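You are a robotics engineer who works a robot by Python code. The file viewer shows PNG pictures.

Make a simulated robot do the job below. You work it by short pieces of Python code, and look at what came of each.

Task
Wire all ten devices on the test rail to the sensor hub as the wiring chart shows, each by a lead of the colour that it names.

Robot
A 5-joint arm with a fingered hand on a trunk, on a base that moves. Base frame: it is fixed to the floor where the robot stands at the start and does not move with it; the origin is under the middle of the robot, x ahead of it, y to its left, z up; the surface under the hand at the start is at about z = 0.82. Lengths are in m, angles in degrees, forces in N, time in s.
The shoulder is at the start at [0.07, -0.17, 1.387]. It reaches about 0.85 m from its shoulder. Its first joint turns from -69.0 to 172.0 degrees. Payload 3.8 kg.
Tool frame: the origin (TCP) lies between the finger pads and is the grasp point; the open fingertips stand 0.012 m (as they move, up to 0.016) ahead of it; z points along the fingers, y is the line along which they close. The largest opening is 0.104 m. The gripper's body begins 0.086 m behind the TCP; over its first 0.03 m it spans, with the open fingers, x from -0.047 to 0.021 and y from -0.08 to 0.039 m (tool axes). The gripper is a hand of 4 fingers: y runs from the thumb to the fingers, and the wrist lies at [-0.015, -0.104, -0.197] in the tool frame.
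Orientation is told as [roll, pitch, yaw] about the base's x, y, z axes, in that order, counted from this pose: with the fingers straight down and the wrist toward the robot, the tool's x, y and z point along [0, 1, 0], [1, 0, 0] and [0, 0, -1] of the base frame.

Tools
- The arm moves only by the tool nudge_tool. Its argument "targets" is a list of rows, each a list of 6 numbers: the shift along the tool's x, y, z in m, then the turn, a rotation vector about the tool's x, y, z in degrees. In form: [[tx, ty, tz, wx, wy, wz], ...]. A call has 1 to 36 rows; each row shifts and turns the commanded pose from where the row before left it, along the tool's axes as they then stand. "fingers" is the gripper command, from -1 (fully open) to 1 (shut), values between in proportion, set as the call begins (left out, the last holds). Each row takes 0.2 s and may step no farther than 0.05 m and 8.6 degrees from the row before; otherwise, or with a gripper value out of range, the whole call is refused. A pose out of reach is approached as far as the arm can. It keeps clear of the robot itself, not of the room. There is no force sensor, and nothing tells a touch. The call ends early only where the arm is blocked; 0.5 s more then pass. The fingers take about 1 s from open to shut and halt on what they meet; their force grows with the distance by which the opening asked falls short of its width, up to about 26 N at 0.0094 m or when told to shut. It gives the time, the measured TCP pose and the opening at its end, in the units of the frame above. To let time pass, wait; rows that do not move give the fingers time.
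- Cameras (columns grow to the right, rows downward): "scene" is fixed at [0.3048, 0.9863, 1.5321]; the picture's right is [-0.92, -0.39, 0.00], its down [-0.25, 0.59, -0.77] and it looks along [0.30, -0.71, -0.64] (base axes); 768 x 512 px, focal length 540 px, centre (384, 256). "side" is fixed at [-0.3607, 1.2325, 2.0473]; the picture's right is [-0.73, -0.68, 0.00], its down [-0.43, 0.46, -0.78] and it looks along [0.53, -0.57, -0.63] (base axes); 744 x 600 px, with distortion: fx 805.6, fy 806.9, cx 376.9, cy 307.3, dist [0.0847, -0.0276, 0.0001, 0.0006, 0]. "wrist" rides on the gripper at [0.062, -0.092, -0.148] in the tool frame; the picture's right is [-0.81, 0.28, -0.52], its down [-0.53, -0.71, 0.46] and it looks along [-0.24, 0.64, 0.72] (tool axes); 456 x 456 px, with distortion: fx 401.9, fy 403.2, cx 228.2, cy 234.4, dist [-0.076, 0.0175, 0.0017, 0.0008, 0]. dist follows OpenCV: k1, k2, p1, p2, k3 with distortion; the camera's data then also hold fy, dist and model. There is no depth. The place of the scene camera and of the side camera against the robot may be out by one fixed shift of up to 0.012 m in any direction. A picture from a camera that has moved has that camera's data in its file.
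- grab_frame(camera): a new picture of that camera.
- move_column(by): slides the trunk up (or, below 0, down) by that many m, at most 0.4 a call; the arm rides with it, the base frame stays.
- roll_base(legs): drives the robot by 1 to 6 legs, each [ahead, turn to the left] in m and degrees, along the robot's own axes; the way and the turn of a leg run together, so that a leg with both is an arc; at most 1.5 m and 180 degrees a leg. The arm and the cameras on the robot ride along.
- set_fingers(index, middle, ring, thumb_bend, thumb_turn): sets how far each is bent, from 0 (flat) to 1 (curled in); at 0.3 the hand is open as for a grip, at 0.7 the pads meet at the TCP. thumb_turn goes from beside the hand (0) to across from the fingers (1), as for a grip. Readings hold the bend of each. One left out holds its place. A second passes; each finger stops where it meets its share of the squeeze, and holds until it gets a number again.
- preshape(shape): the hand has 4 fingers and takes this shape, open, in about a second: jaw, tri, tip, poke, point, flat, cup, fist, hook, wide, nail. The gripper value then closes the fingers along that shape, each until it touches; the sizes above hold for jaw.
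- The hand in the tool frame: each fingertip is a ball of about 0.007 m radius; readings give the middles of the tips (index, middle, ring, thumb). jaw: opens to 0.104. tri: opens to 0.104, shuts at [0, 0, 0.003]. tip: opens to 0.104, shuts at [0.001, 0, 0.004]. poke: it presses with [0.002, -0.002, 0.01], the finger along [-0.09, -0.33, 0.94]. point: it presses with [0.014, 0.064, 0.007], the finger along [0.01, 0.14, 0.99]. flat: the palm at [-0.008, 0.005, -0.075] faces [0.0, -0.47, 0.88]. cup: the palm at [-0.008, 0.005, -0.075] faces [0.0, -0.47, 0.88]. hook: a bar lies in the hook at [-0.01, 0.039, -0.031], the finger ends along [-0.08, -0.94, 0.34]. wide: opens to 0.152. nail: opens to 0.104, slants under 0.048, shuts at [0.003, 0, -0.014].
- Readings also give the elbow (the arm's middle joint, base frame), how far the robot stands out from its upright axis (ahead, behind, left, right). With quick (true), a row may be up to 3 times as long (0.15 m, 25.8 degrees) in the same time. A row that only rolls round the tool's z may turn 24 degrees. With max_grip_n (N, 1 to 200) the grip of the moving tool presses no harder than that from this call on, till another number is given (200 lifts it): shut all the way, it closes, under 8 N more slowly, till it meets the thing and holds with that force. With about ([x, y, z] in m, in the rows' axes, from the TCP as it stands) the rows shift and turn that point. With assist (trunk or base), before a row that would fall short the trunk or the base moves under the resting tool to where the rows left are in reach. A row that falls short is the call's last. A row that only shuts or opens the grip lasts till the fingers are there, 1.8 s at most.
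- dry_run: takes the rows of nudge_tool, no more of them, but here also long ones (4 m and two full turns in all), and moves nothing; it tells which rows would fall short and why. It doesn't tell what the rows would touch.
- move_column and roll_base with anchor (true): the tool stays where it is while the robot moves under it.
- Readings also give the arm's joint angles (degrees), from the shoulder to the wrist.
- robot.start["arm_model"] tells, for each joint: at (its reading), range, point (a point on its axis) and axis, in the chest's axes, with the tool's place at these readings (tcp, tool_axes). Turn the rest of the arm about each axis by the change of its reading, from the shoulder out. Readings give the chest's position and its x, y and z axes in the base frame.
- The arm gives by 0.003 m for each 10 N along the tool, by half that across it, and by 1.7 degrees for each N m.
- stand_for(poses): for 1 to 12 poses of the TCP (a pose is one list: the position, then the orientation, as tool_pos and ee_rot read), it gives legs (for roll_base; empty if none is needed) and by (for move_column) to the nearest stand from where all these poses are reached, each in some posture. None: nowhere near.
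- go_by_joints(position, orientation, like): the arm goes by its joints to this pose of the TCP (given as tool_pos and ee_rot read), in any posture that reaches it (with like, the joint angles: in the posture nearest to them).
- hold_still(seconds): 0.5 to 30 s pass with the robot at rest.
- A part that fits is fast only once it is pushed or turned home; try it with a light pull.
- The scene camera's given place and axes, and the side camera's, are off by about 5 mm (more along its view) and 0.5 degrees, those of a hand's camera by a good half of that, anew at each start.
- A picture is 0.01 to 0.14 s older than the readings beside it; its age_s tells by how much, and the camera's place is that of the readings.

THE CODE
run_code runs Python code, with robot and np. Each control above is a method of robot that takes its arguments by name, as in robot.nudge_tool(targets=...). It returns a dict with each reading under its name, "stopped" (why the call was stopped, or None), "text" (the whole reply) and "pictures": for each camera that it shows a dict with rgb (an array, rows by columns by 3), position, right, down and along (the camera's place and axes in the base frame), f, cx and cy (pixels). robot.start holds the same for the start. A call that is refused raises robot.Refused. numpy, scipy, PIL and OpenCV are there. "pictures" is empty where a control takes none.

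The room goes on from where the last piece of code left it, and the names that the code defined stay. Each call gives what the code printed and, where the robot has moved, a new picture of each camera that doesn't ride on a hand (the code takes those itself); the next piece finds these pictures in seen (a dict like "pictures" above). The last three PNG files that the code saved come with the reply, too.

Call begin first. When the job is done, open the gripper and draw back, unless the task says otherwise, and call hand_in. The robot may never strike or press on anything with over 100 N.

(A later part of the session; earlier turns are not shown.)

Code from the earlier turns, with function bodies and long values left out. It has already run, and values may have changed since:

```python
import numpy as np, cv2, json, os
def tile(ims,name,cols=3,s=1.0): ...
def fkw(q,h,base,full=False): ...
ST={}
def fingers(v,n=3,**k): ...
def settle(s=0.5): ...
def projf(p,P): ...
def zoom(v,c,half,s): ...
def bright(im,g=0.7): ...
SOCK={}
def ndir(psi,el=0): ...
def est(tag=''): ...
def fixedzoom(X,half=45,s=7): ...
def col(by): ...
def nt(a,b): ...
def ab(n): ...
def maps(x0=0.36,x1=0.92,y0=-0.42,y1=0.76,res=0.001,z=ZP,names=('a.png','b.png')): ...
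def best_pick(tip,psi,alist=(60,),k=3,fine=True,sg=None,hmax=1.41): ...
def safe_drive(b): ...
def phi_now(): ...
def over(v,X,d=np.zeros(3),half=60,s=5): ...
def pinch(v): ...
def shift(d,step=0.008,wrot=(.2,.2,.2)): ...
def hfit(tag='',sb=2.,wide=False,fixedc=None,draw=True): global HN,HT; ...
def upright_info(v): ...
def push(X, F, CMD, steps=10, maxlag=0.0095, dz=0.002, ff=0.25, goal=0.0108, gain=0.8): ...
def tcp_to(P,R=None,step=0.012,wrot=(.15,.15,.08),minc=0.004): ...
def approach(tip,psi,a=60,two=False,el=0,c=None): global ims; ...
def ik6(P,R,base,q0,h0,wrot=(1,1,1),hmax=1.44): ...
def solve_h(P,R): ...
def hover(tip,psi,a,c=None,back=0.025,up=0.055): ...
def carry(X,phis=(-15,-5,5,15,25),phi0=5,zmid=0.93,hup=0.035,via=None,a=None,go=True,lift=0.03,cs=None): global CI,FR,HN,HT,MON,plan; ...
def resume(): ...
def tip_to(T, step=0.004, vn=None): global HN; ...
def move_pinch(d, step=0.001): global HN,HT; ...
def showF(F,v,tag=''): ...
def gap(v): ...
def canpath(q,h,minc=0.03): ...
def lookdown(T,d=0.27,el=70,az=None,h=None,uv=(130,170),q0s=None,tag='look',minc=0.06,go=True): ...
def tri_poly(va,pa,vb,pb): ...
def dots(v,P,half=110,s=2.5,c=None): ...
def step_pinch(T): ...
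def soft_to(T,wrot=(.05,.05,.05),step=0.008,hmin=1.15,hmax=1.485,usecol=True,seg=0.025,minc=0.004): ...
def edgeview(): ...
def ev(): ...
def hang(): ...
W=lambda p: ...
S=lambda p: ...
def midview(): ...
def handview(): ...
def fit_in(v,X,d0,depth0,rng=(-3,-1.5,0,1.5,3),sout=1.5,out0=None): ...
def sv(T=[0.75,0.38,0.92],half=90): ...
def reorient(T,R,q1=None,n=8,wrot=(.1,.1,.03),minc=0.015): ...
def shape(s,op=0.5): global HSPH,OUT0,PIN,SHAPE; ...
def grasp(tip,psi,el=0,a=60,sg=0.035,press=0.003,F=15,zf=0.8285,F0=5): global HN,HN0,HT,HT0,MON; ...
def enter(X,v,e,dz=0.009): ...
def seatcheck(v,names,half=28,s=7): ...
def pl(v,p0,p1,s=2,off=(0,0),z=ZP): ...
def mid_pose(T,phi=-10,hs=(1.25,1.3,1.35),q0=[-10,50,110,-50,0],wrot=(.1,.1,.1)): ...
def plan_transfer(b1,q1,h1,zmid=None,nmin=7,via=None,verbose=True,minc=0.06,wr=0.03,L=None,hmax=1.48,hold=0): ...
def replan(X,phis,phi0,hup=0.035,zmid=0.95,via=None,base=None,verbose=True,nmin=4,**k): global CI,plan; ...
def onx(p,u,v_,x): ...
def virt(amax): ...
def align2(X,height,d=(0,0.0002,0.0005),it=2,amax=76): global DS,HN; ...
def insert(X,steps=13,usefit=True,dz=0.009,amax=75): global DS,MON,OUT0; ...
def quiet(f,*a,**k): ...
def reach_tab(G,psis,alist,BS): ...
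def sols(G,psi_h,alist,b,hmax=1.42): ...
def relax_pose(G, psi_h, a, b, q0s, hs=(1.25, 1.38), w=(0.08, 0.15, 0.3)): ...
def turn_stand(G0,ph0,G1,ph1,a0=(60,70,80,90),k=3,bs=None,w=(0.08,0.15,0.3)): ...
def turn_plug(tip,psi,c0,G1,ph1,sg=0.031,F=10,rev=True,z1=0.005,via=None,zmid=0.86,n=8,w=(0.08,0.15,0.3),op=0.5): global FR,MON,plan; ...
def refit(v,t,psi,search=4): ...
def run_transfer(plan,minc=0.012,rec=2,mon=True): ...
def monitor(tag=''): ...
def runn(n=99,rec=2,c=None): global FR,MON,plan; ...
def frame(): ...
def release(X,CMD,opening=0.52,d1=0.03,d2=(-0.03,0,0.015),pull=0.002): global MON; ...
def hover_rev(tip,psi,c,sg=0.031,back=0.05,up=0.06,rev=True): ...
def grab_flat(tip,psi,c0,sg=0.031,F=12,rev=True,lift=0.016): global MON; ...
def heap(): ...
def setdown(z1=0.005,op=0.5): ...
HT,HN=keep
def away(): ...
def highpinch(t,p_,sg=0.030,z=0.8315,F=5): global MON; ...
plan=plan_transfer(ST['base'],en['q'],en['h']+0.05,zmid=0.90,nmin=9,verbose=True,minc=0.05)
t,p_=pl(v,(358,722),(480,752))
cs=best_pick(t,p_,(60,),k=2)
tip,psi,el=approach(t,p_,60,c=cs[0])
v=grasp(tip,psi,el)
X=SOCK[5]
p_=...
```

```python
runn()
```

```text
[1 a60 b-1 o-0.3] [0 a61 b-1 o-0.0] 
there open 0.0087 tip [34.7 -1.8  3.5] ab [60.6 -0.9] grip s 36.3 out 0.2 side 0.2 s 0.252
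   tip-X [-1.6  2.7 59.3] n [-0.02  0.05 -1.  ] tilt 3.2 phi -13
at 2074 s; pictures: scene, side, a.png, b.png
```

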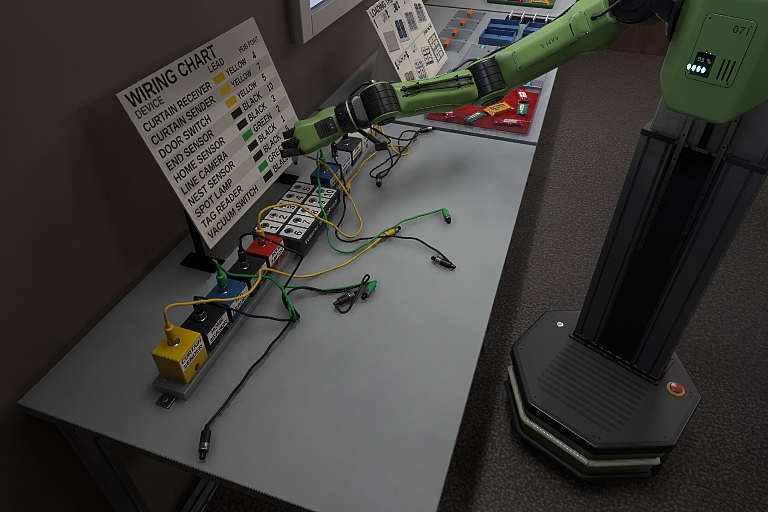

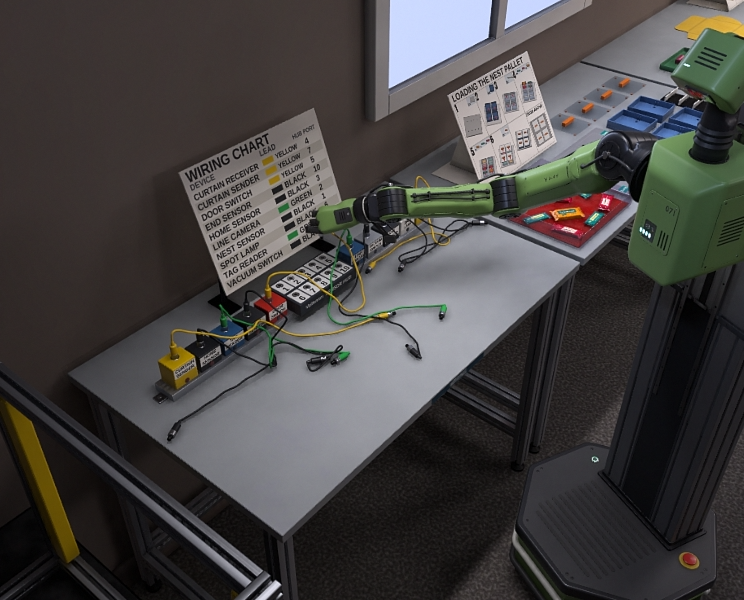

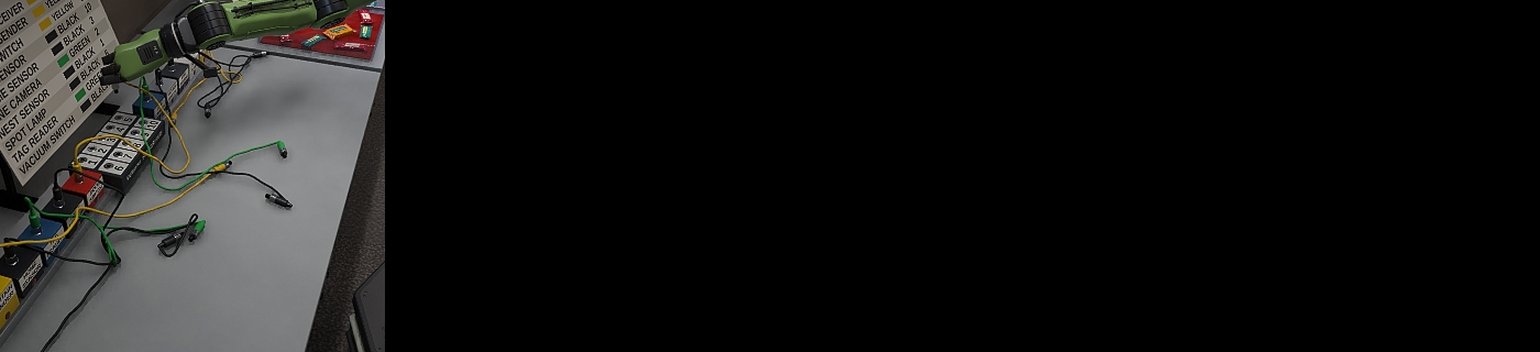

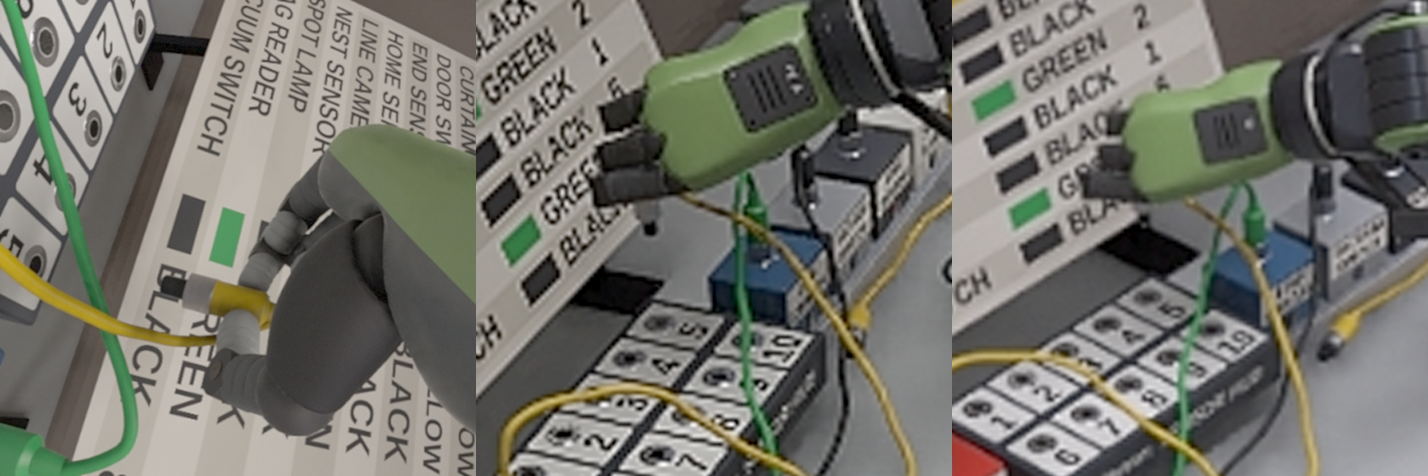

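```python
MON=[]
col(-0.025);settle();v=hfit('a',draw=False);MON.append(cv2.resize(bright(v['rgb'],0.55),(450,450)))
col(-0.02);settle();v=hfit('b',draw=False);MON.append(cv2.resize(bright(v['rgb'],0.55),(450,450)));MON+=[cv2.resize(x,(450,450)) for x in fixedzoom(pinch(v)-[0.03,0,0.02],50)]
upright_info(v);tile(MON,'b.png',4,0.9)
```

```text
a open 0.0087 tip [34.7 -2.3  3.4] ab [60.1 -1.5] grip s 36.3 out -0.3 side 0.2 s 0.247
b open 0.0087 tip [35.3 -3.   2.2] ab [62.1 -2.4] grip s 36.3 out -0.4 side 0.0 s 0.159
   tip-X [-3.6  2.3 14.2] n [-0.05  0.03 -1.  ] tilt 3.6 phi -13
at 2078 s; pictures: scene, side, b.png
```

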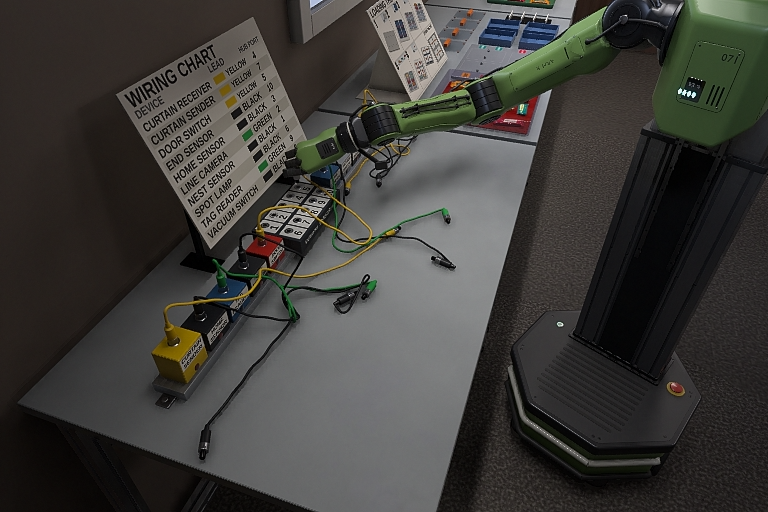

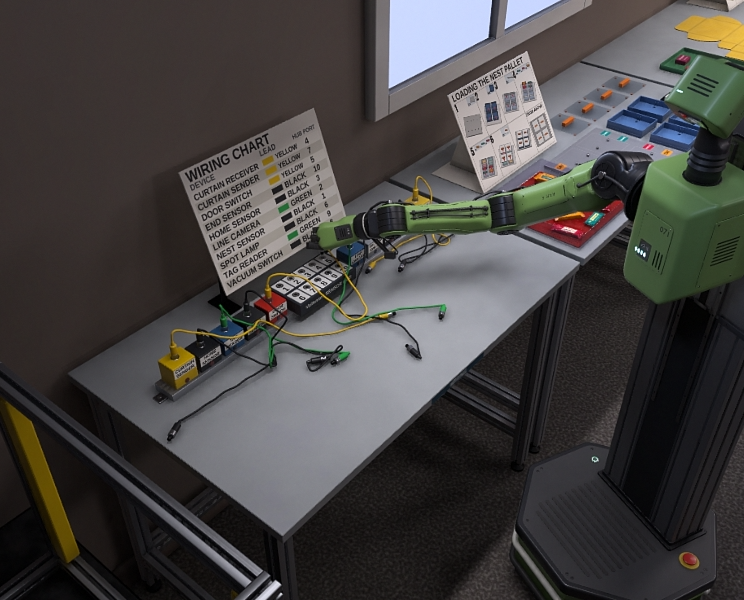

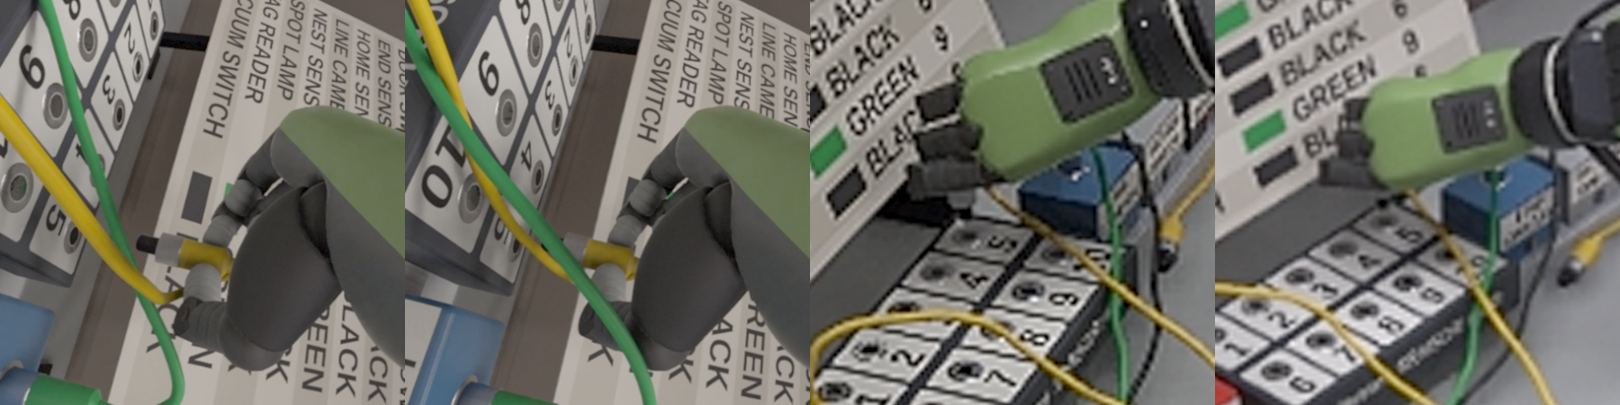

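```python
def setfit(tip_mm,a,b):
    global HT,HN
    HT=np.array(tip_mm)/1000;HN=nt(a,b)
setfit([34.7,-2.0,3.45],60.3,-1.2);print(ab(HN))
MON=[]
tip_to(X+[0,0.0002,0.0045]);v=est();upright_info(v)
tile([cv2.resize(bright(v['rgb'],0.55),(560,560)),cv2.resize(over(v,X,np.zeros(3),55,5),(560,560))]+[cv2.resize(x,(560,560)) for x in fixedzoom(X+[0,0,0.01],35)][:1],'b.png',3,0.9)
```

```text
(np.float64(60.300000000000004), np.float64(-1.2))
   tip-X [0.2 1.2 4.7] n [-0.  0. -1.] tilt 0.3 phi -13
at 2079 s; pictures: scene, side, b.png
```

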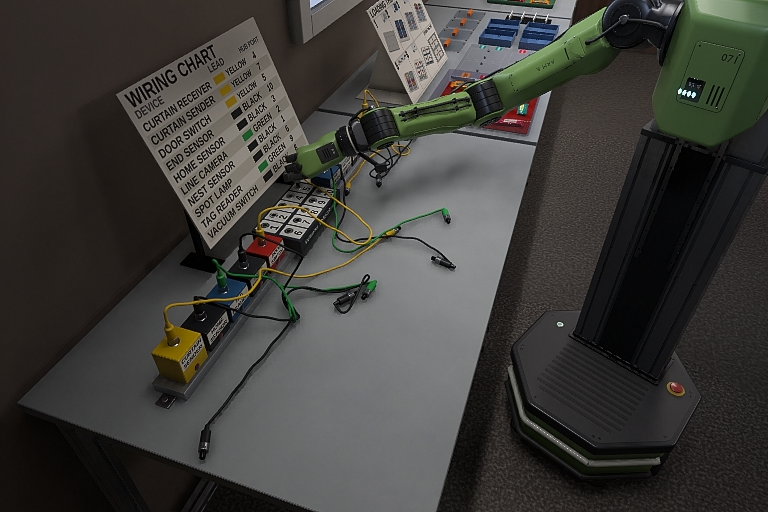

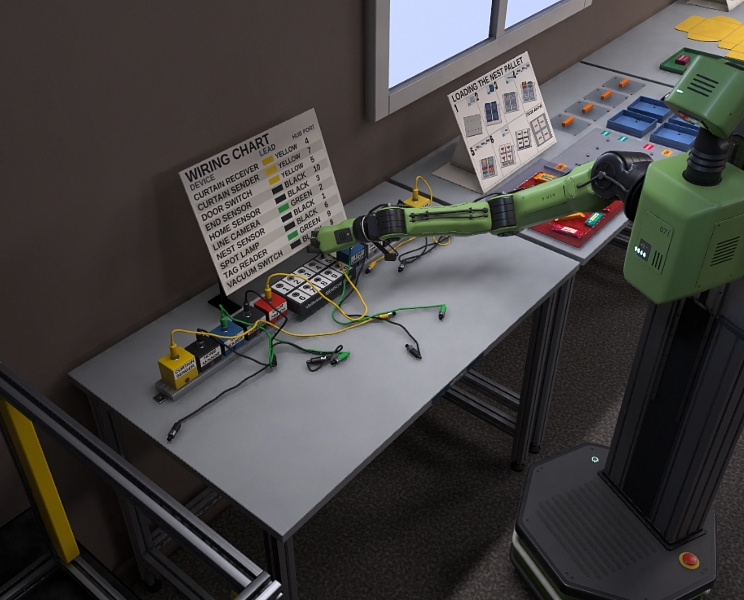

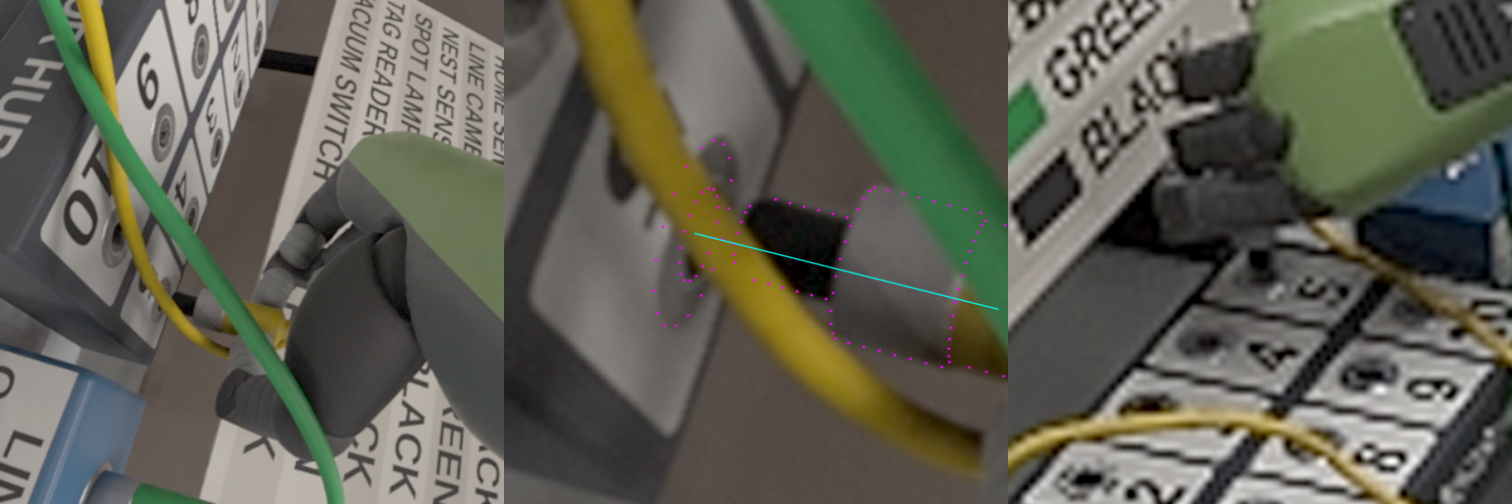

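```python
MON=[];DS=np.array([0,0.0002,0.0005]);e=X+DS+[0,0,0.004]-(v['Pm']+v['Rm']@HT);print(e*1000)
F,CMD=enter(X,v,e);F,CMD=push(X,F,CMD,2,maxlag=0.0135);tile(MON,'a.png',6)
```

```text
[-0.1998 -0.9601 -0.1717]
in depth 3.4 [-0.2  2.4] s 35.8 sc 0.19 lag 2.0
push 0 depth 4.0 tilt [-1.6  0.8] grip s 36.1 lag [-0.8  0.1  2.7] open 0.0078 sc 0.20 
push 1 depth 4.5 tilt [ 0.3 -1.2] grip s 36.2 lag [-0.6  0.4  4.4] open 0.0079 sc 0.19
at 2086 s; pictures: scene, side, a.png
```

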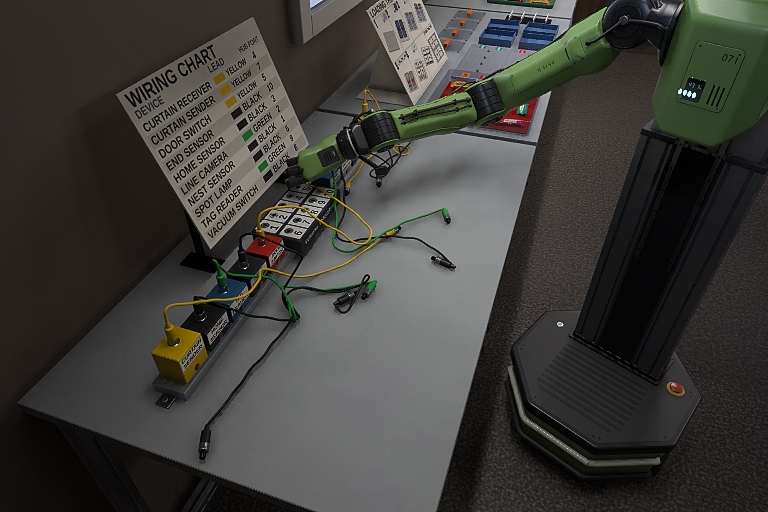

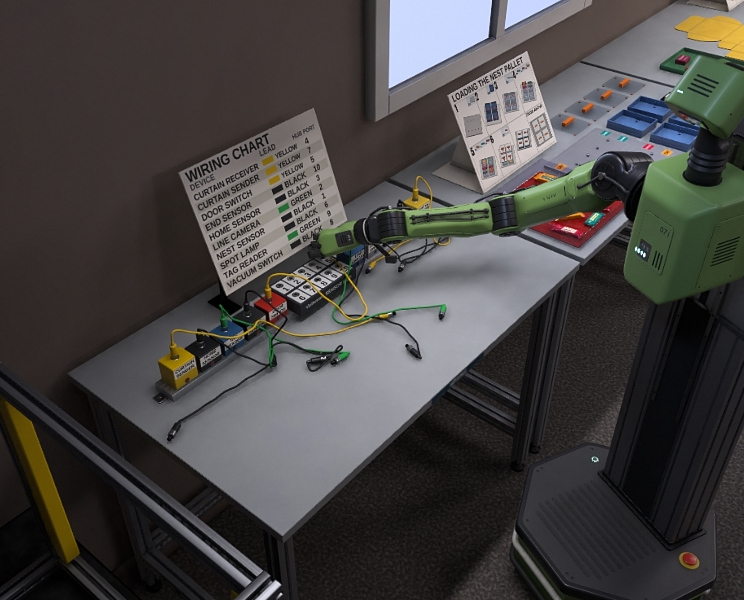

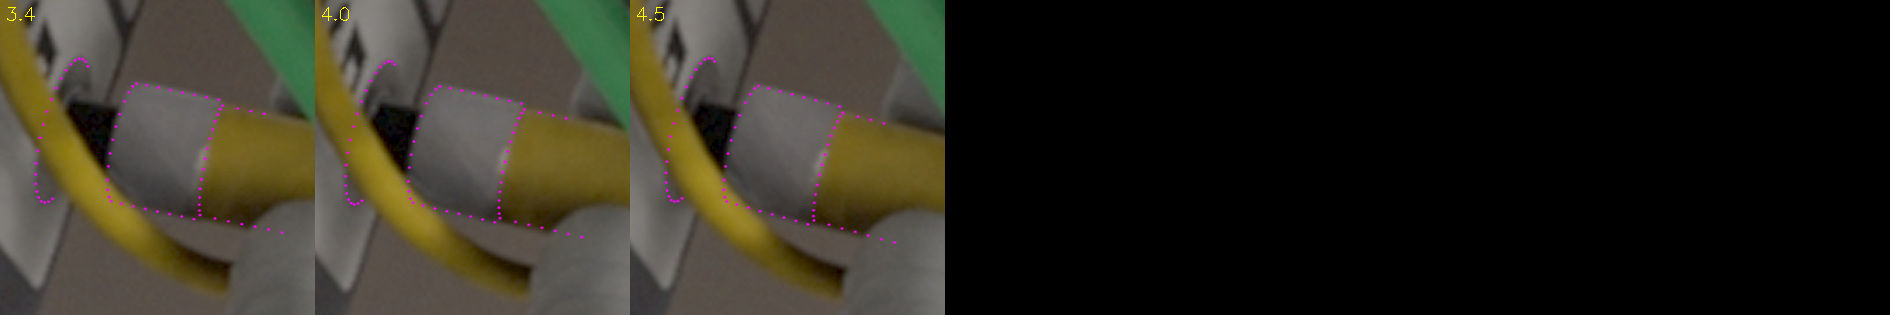

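```python
MON=[];F,CMD=push(X,F,CMD,10,maxlag=0.0135,goal=0.0103);tile(MON,'a.png',6,0.85)
```

```text
push 0 depth 5.4 tilt [ 0.9 -0.1] grip s 35.7 lag [0.1 0.4 5.3] open 0.0079 sc 0.19 
push 1 depth 5.7 tilt [-2.1 -0.4] grip s 35.1 lag [-0.9  0.4  5.7] open 0.0084 sc 0.18 
push 2 depth 6.3 tilt [-1.   0.1] grip s 34.3 lag [-1.3  1.1  6.3] open 0.0085 sc 0.18 
push 3 depth 7.0 tilt [-0.1  2.3] grip s 33.5 lag [-1.9  2.3  7.1] open 0.0089 sc 0.18 
push 4 depth 9.8 tilt [-0.2 -2. ] grip s 33.3 lag [-1.5  2.   5.6] open 0.0087 sc 0.18 
push 5 depth 11.8 tilt [-1.2 -1.3] grip s 33.6 lag [-2.2  1.8  6. ] open 0.0087 sc 0.17 
push 6 depth 10.9 tilt [-1.2 -0.7] grip s 32.4 lag [-1.7  1.6  7.6] open 0.0089 sc 0.17
at 2095 s; pictures: scene, side, a.png
```

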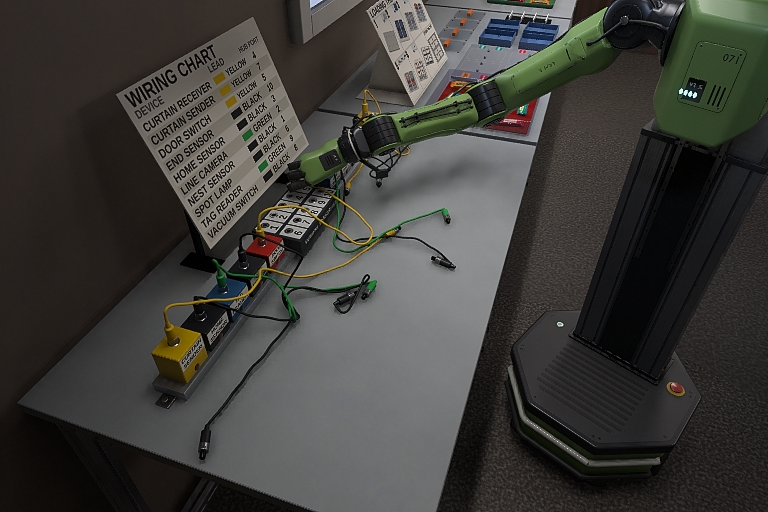

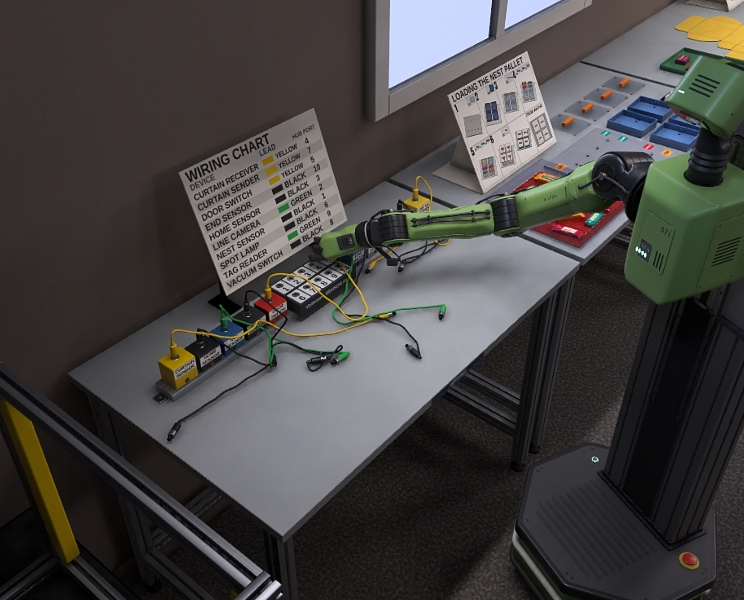

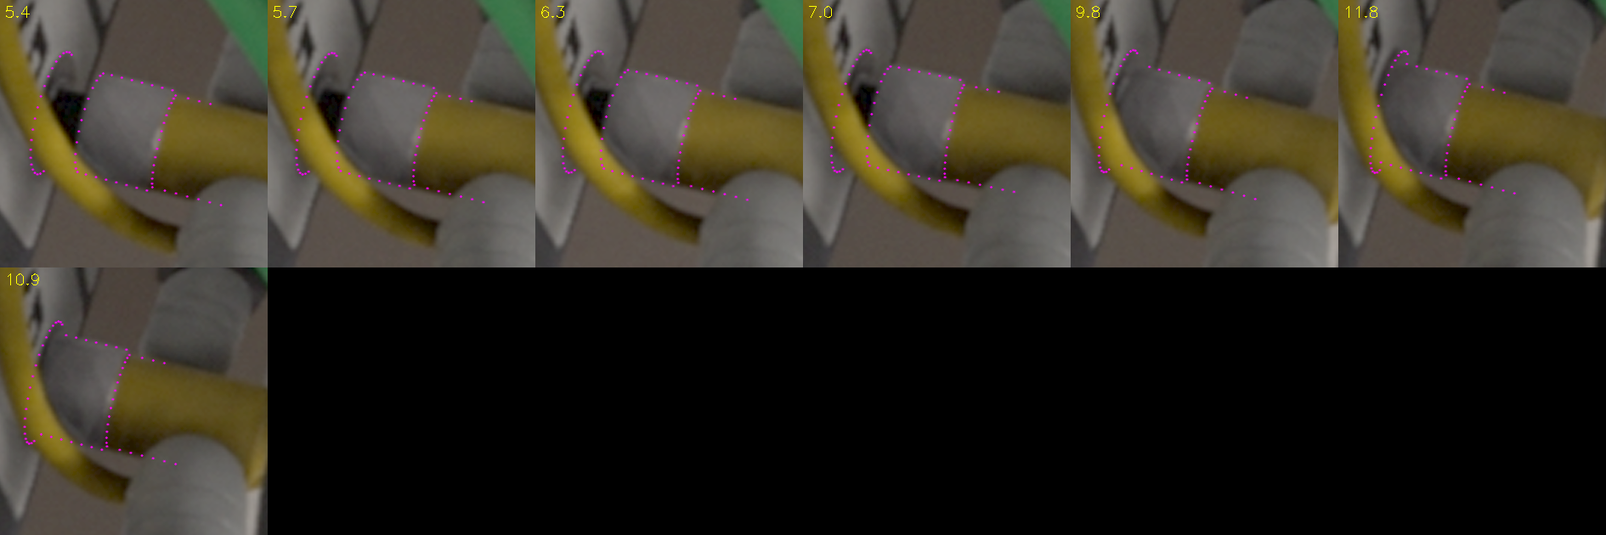

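```python
v=release(X,CMD,opening=0.55,d1=0.03,d2=(-0.02,0.005,0.03))
```

```text
pull: depth 10.9 -> 10.9 lag [-0.2  0.3 -0.1]
released depth 10.7 [ 0.2 -3.5] 0.0241
at 2105 s; pictures: scene, side, b.png
```

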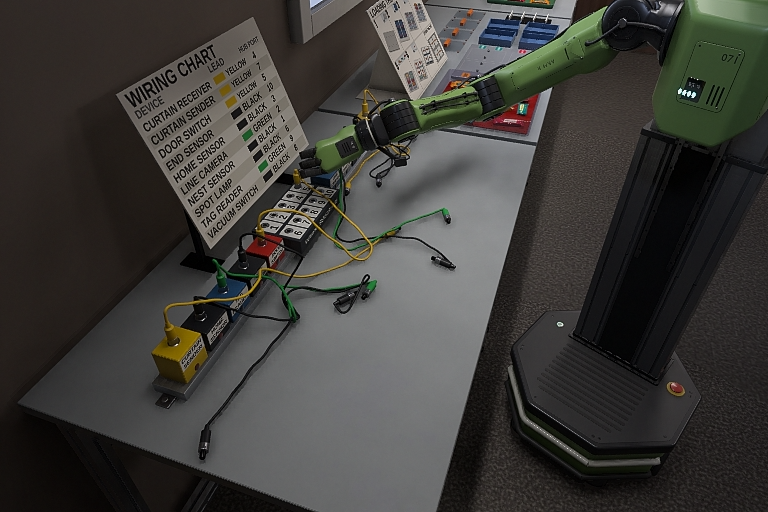

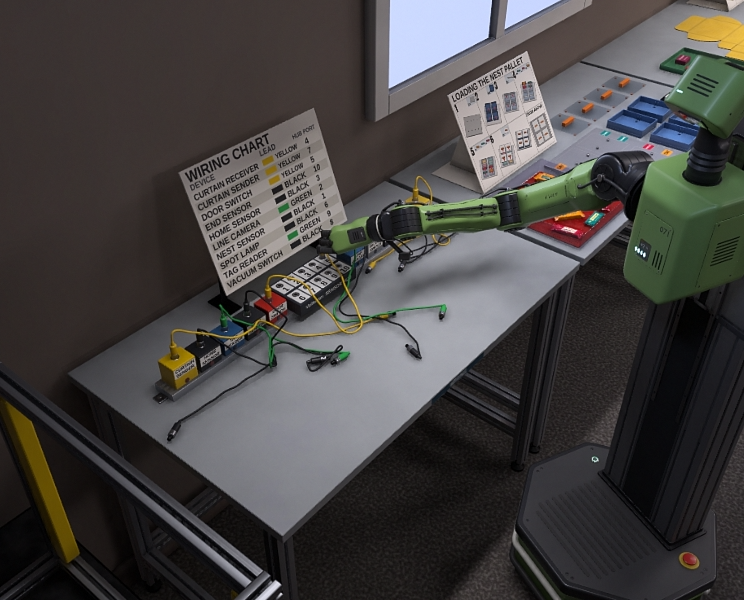

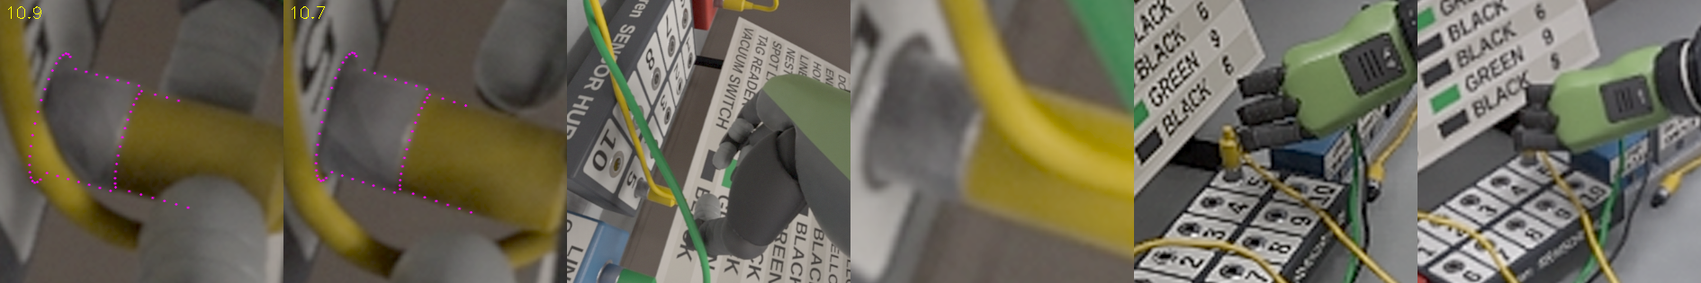

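```python
shift([0,0,0.02],0.01);away();ims=[]
v1=lookdown([0.79,0.10,0.84],0.30,70)
v2=lookdown([0.78,-0.2,0.83],0.30,72)
tile([cv2.resize(x,(800,800),interpolation=cv2.INTER_CUBIC) for x in ims],'c.png',2)
ms=maps()
```

```text
look cost 0.24 [ 44.  33.  32. -76. -17.] 1.44
look cost 0.45 [ 32.  44.  25. -85. -20.] 1.44
at 2118 s; pictures: scene, side, c.png, a.png, b.png
```

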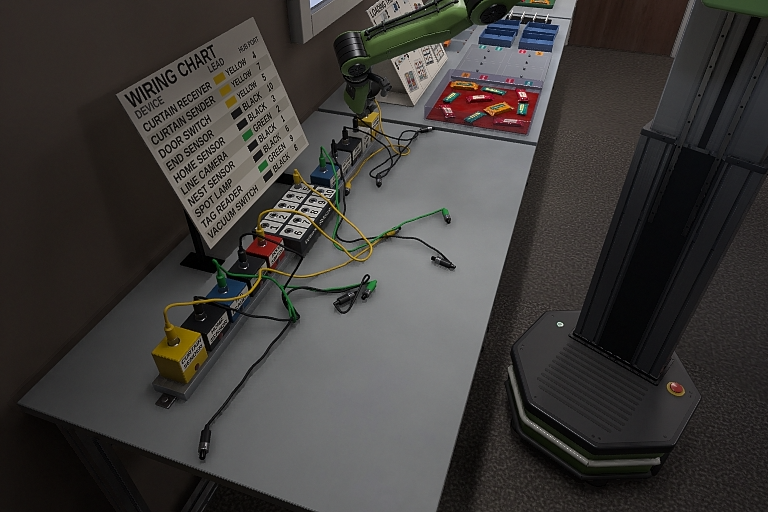

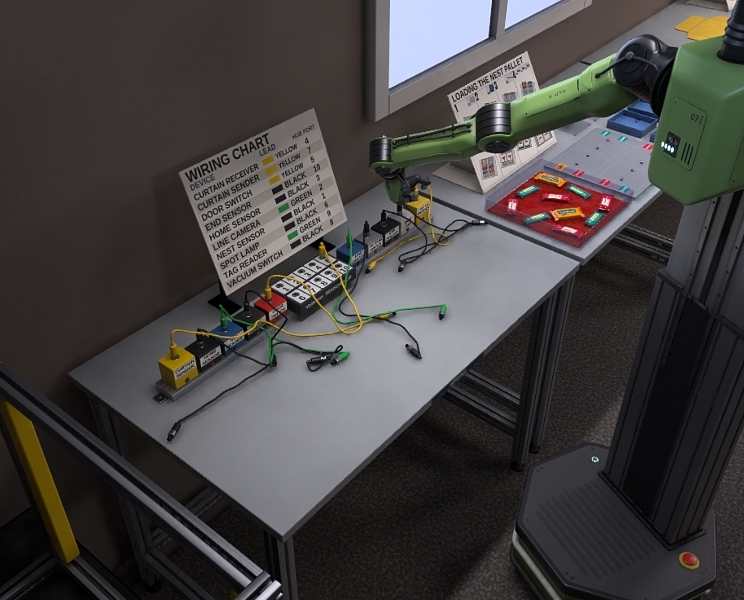

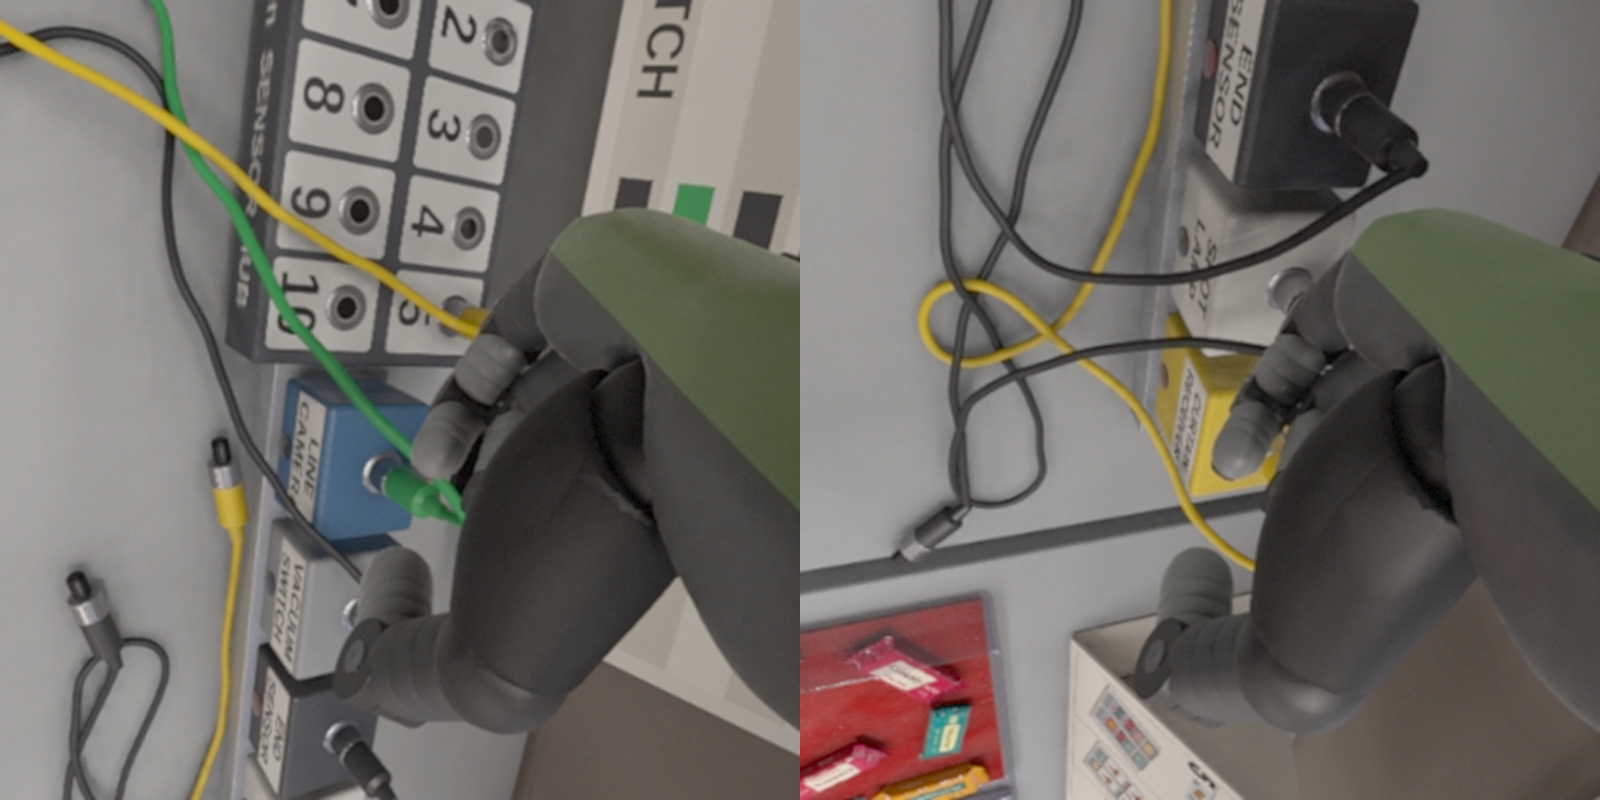

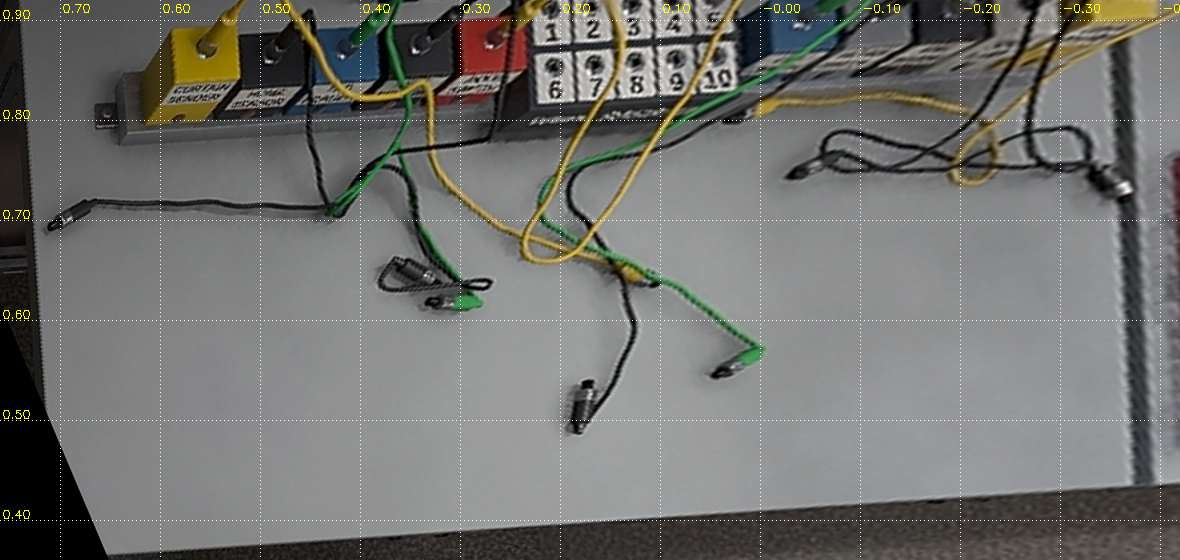

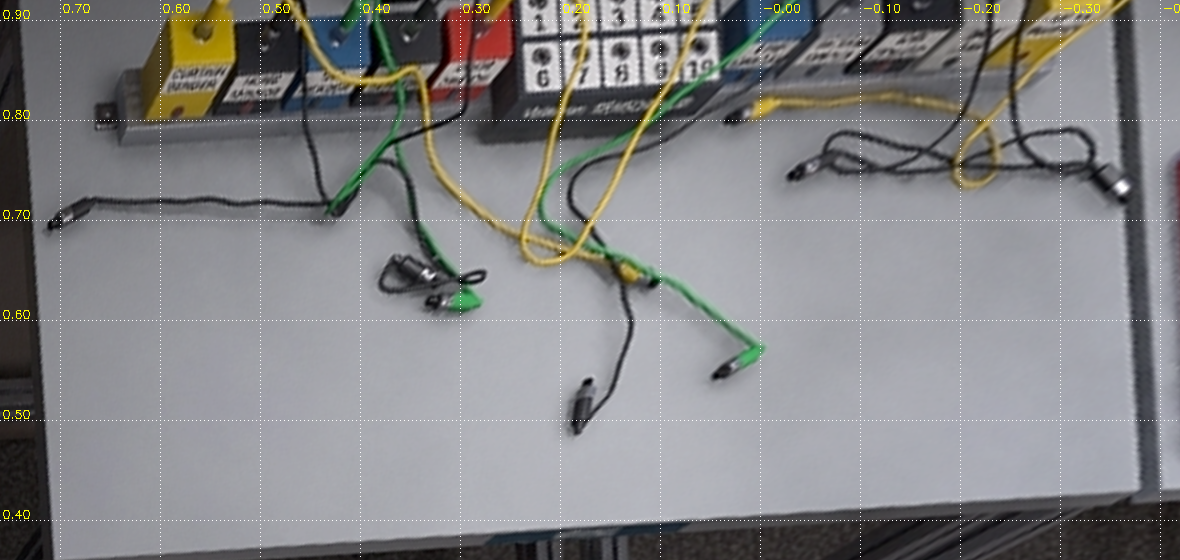

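```python
im,m=zoom(v2,np.array([(990-800)/800*456,350/800*456]),75,6);ims=[bright(im,0.6)]
v3=lookdown([0.765,-0.22,0.825],0.20,60,az=None,uv=(130,200),minc=0.05);im,m=zoom(v3,projf(v3,np.array([0.765,-0.22,0.825]))[0],112,4);ims[-1]=bright(im,0.6)
tile([cv2.resize(x,(850,850)) for x in ims],'c.png',2)
```

```text
look cost 0.78 [ 19.  40.  25. -87.  63.] 1.44
at 2123 s; pictures: scene, side, c.png
```

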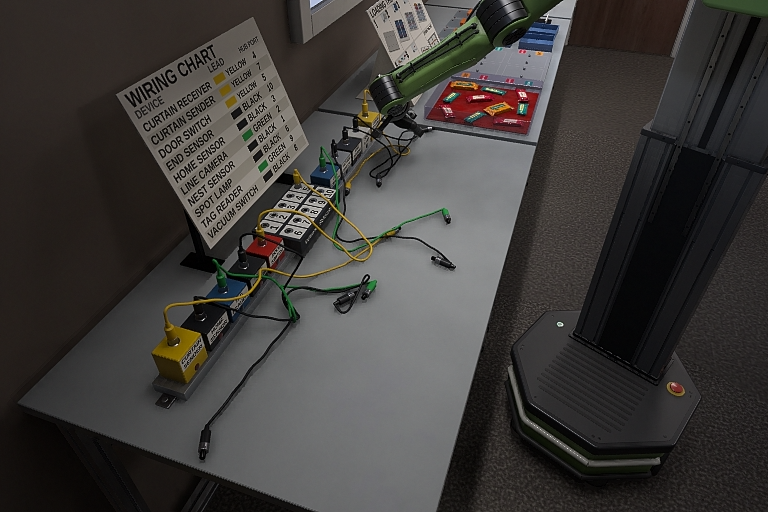

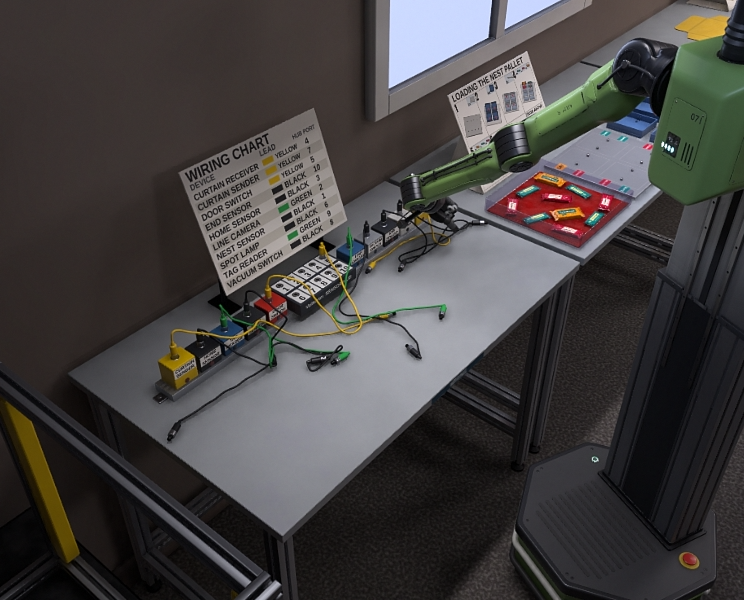

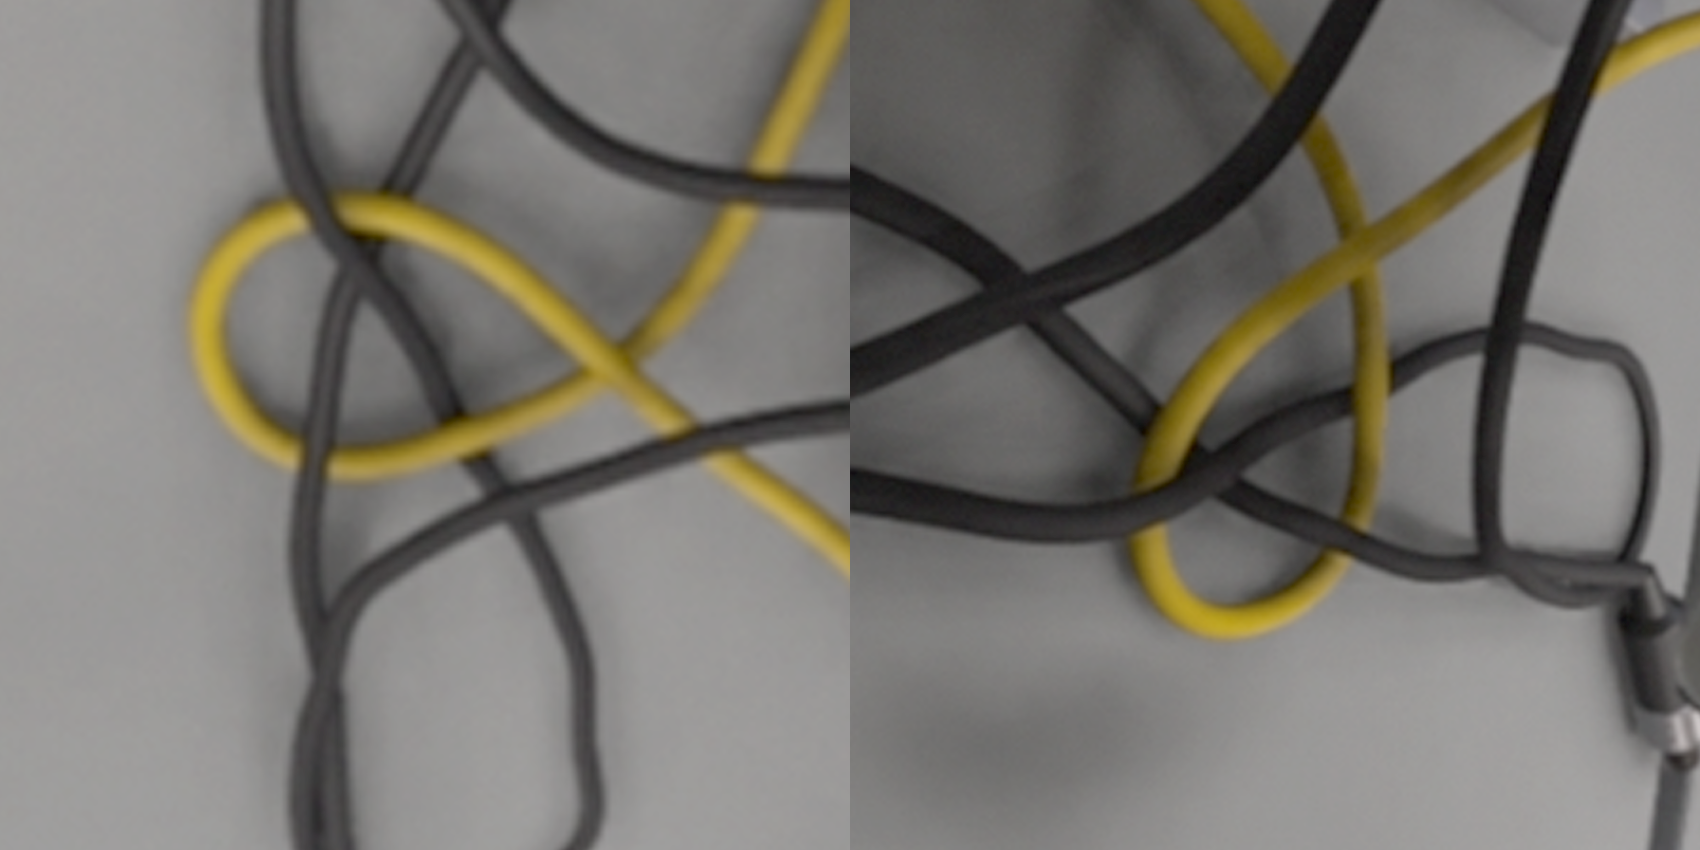

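```python
t5,p5=pl(v2,(895,557),(967,508),s=800/456,off=(800,0));t5,p5,s_=refit(v2,t5,p5);print('B5',t5,p5,s_)
t4,p4=pl(v1,(76,574),(119,668),s=800/456);t4,p4,s_=refit(v1,t4,p4);print('B4',t4,p4,s_)
t3,p3=pl(v1,(219,438),(238,548),s=800/456);t3,p3,s_=refit(v1,t3,p3);print('Y3',t3,p3,s_)
G0=t5-0.028*ndir(p5);G0[2]=0.8285
ts=turn_stand(G0,p5-180,np.array([0.60,-0.27,0.8285]),0)
ts2=turn_stand(G0,p5-180,np.array([0.60,-0.27,0.8285]),20)
cs=best_pick(t5,p5,(60,70,80,90),k=3)
```

```text
B5 [ 0.7176 -0.3681  0.8275] 224.43035656132957 0.237494178699108
B4 [ 0.7431 -0.0288  0.8275] 114.71157823628843 0.23022626133302354
Y3 [0.7992 0.0351 0.8275] 108.39953047239456 0.22056687002901817
0.81 [ 0.0984 -0.2017 60.0448] 70 1.4 [-36.  50.  76. -44. 142.] -> 1.4 [-24.  31.  93. -95. 163.] er [ 2.  1. -0.] 0.0000
0.74 [ 0.0301 -0.3897 60.0448] 90 1.36 [ 12.  38.  57. -76.  95.] -> 1.37 [  18.   24.   62. -108.  137.] er [ 2.  0. -0.] 0.0000
0.73 [ 0.0643 -0.2957 50.0448] 90 1.35 [  4.  37.  72. -78.  92.] -> 1.37 [   7.   22.   78. -109.  132.] er [ 6.  1. -0.] 0.0000
0.82 [ 0.0984 -0.2017 60.0448] 70 1.4 [-36.  50.  76. -44. 142.] -> 1.35 [-36.  40. 110. -91. 156.] er [2. 0. 0.] 0.0000
0.75 [ 0.0984 -0.2017 50.0448] 70 1.38 [-24.  46.  79. -50. 124.] -> 1.27 [ -27.   41.  123. -105.  143.] er [3. 0. 0.] 0.0000
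0.75 [ 0.0643 -0.2957 60.0448] 70 1.4 [-18.  44.  71. -52. 127.] -> 1.3 [ -19.   37.  112. -106.  145.] er [3. 1. 0.] 0.0000
{'tot': np.float64(-1.844), 'score': np.float64(-1.495), 'base': array([ 0.12, -0.7 , 90.  ]), 'h': np.float64(1.124), 'q': array([-55.72 , 102.686,  47.818,  67.77 ,  65.962]), 'sl': np.float64(10.281), 'a': np.int64(90)}
{'tot': np.float64(-1.873), 'score': np.float64(-1.486), 'base': array([ 0.16, -0.7 , 90.  ]), 'h': np.float64(1.174), 'q': array([-56.543, 100.988,  59.813,  55.607,  64.082]), 'sl': np.float64(13.883), 'a': np.int64(90)}
{'tot': np.float64(-1.914), 'score': np.float64(-1.588), 'base': array([ 0.12, -0.65, 90.  ]), 'h': np.float64(1.174), 'q': array([-58.588,  96.701,  50.681,  64.424,  59.343]), 'sl': np.float64(27.217), 'a': np.int64(90)}
at 2123 s; pictures: none, as the robot has not moved
```

```python
_,c0,c1=ts[0]
if abs(ST['r']['opening']-0.027)>0.002: fingers(0.5,4)
safe_drive(c0['base']);v,tip,psi=hover_rev(t5,p5,c0,sg=0.028)
```

```text
Traceback (most recent call last):
  File "code222", line 3, in <module>
    safe_drive(c0['base']);v,tip,psi=hover_rev(t5,p5,c0,sg=0.028)
                                     ~~~~~~~~~^^^^^^^^^^^^^^^^^^^
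  File "code172", line 4, in hover_rev
    q,ep,er=ikq(G-back*ndir(ph)+[0,0,up],Rp,hh,ST['base'],c['q'],PIN,wrot=(.3,.3,.3));goto(q,hh,0.012);settle();v=est('hover')
                                                                                      ~~~~^^^^^^^^^^^^
  File "code11", line 9, in goto
    if abs(h-ST['h'])>0.002: r=column(h,minc)
                               ~~~~~~^^^^^^^^
  File "code8", line 24, in column
    c=clear(ST['q'],h,ST['base']);assert c>minc or h>ST['h'],('clearance',c)
                                         ^^^^^^^^^^^^^^^^^^^
AssertionError: ('clearance', -0.0016462971406787548)
at 2139 s; pictures: scene, side
```

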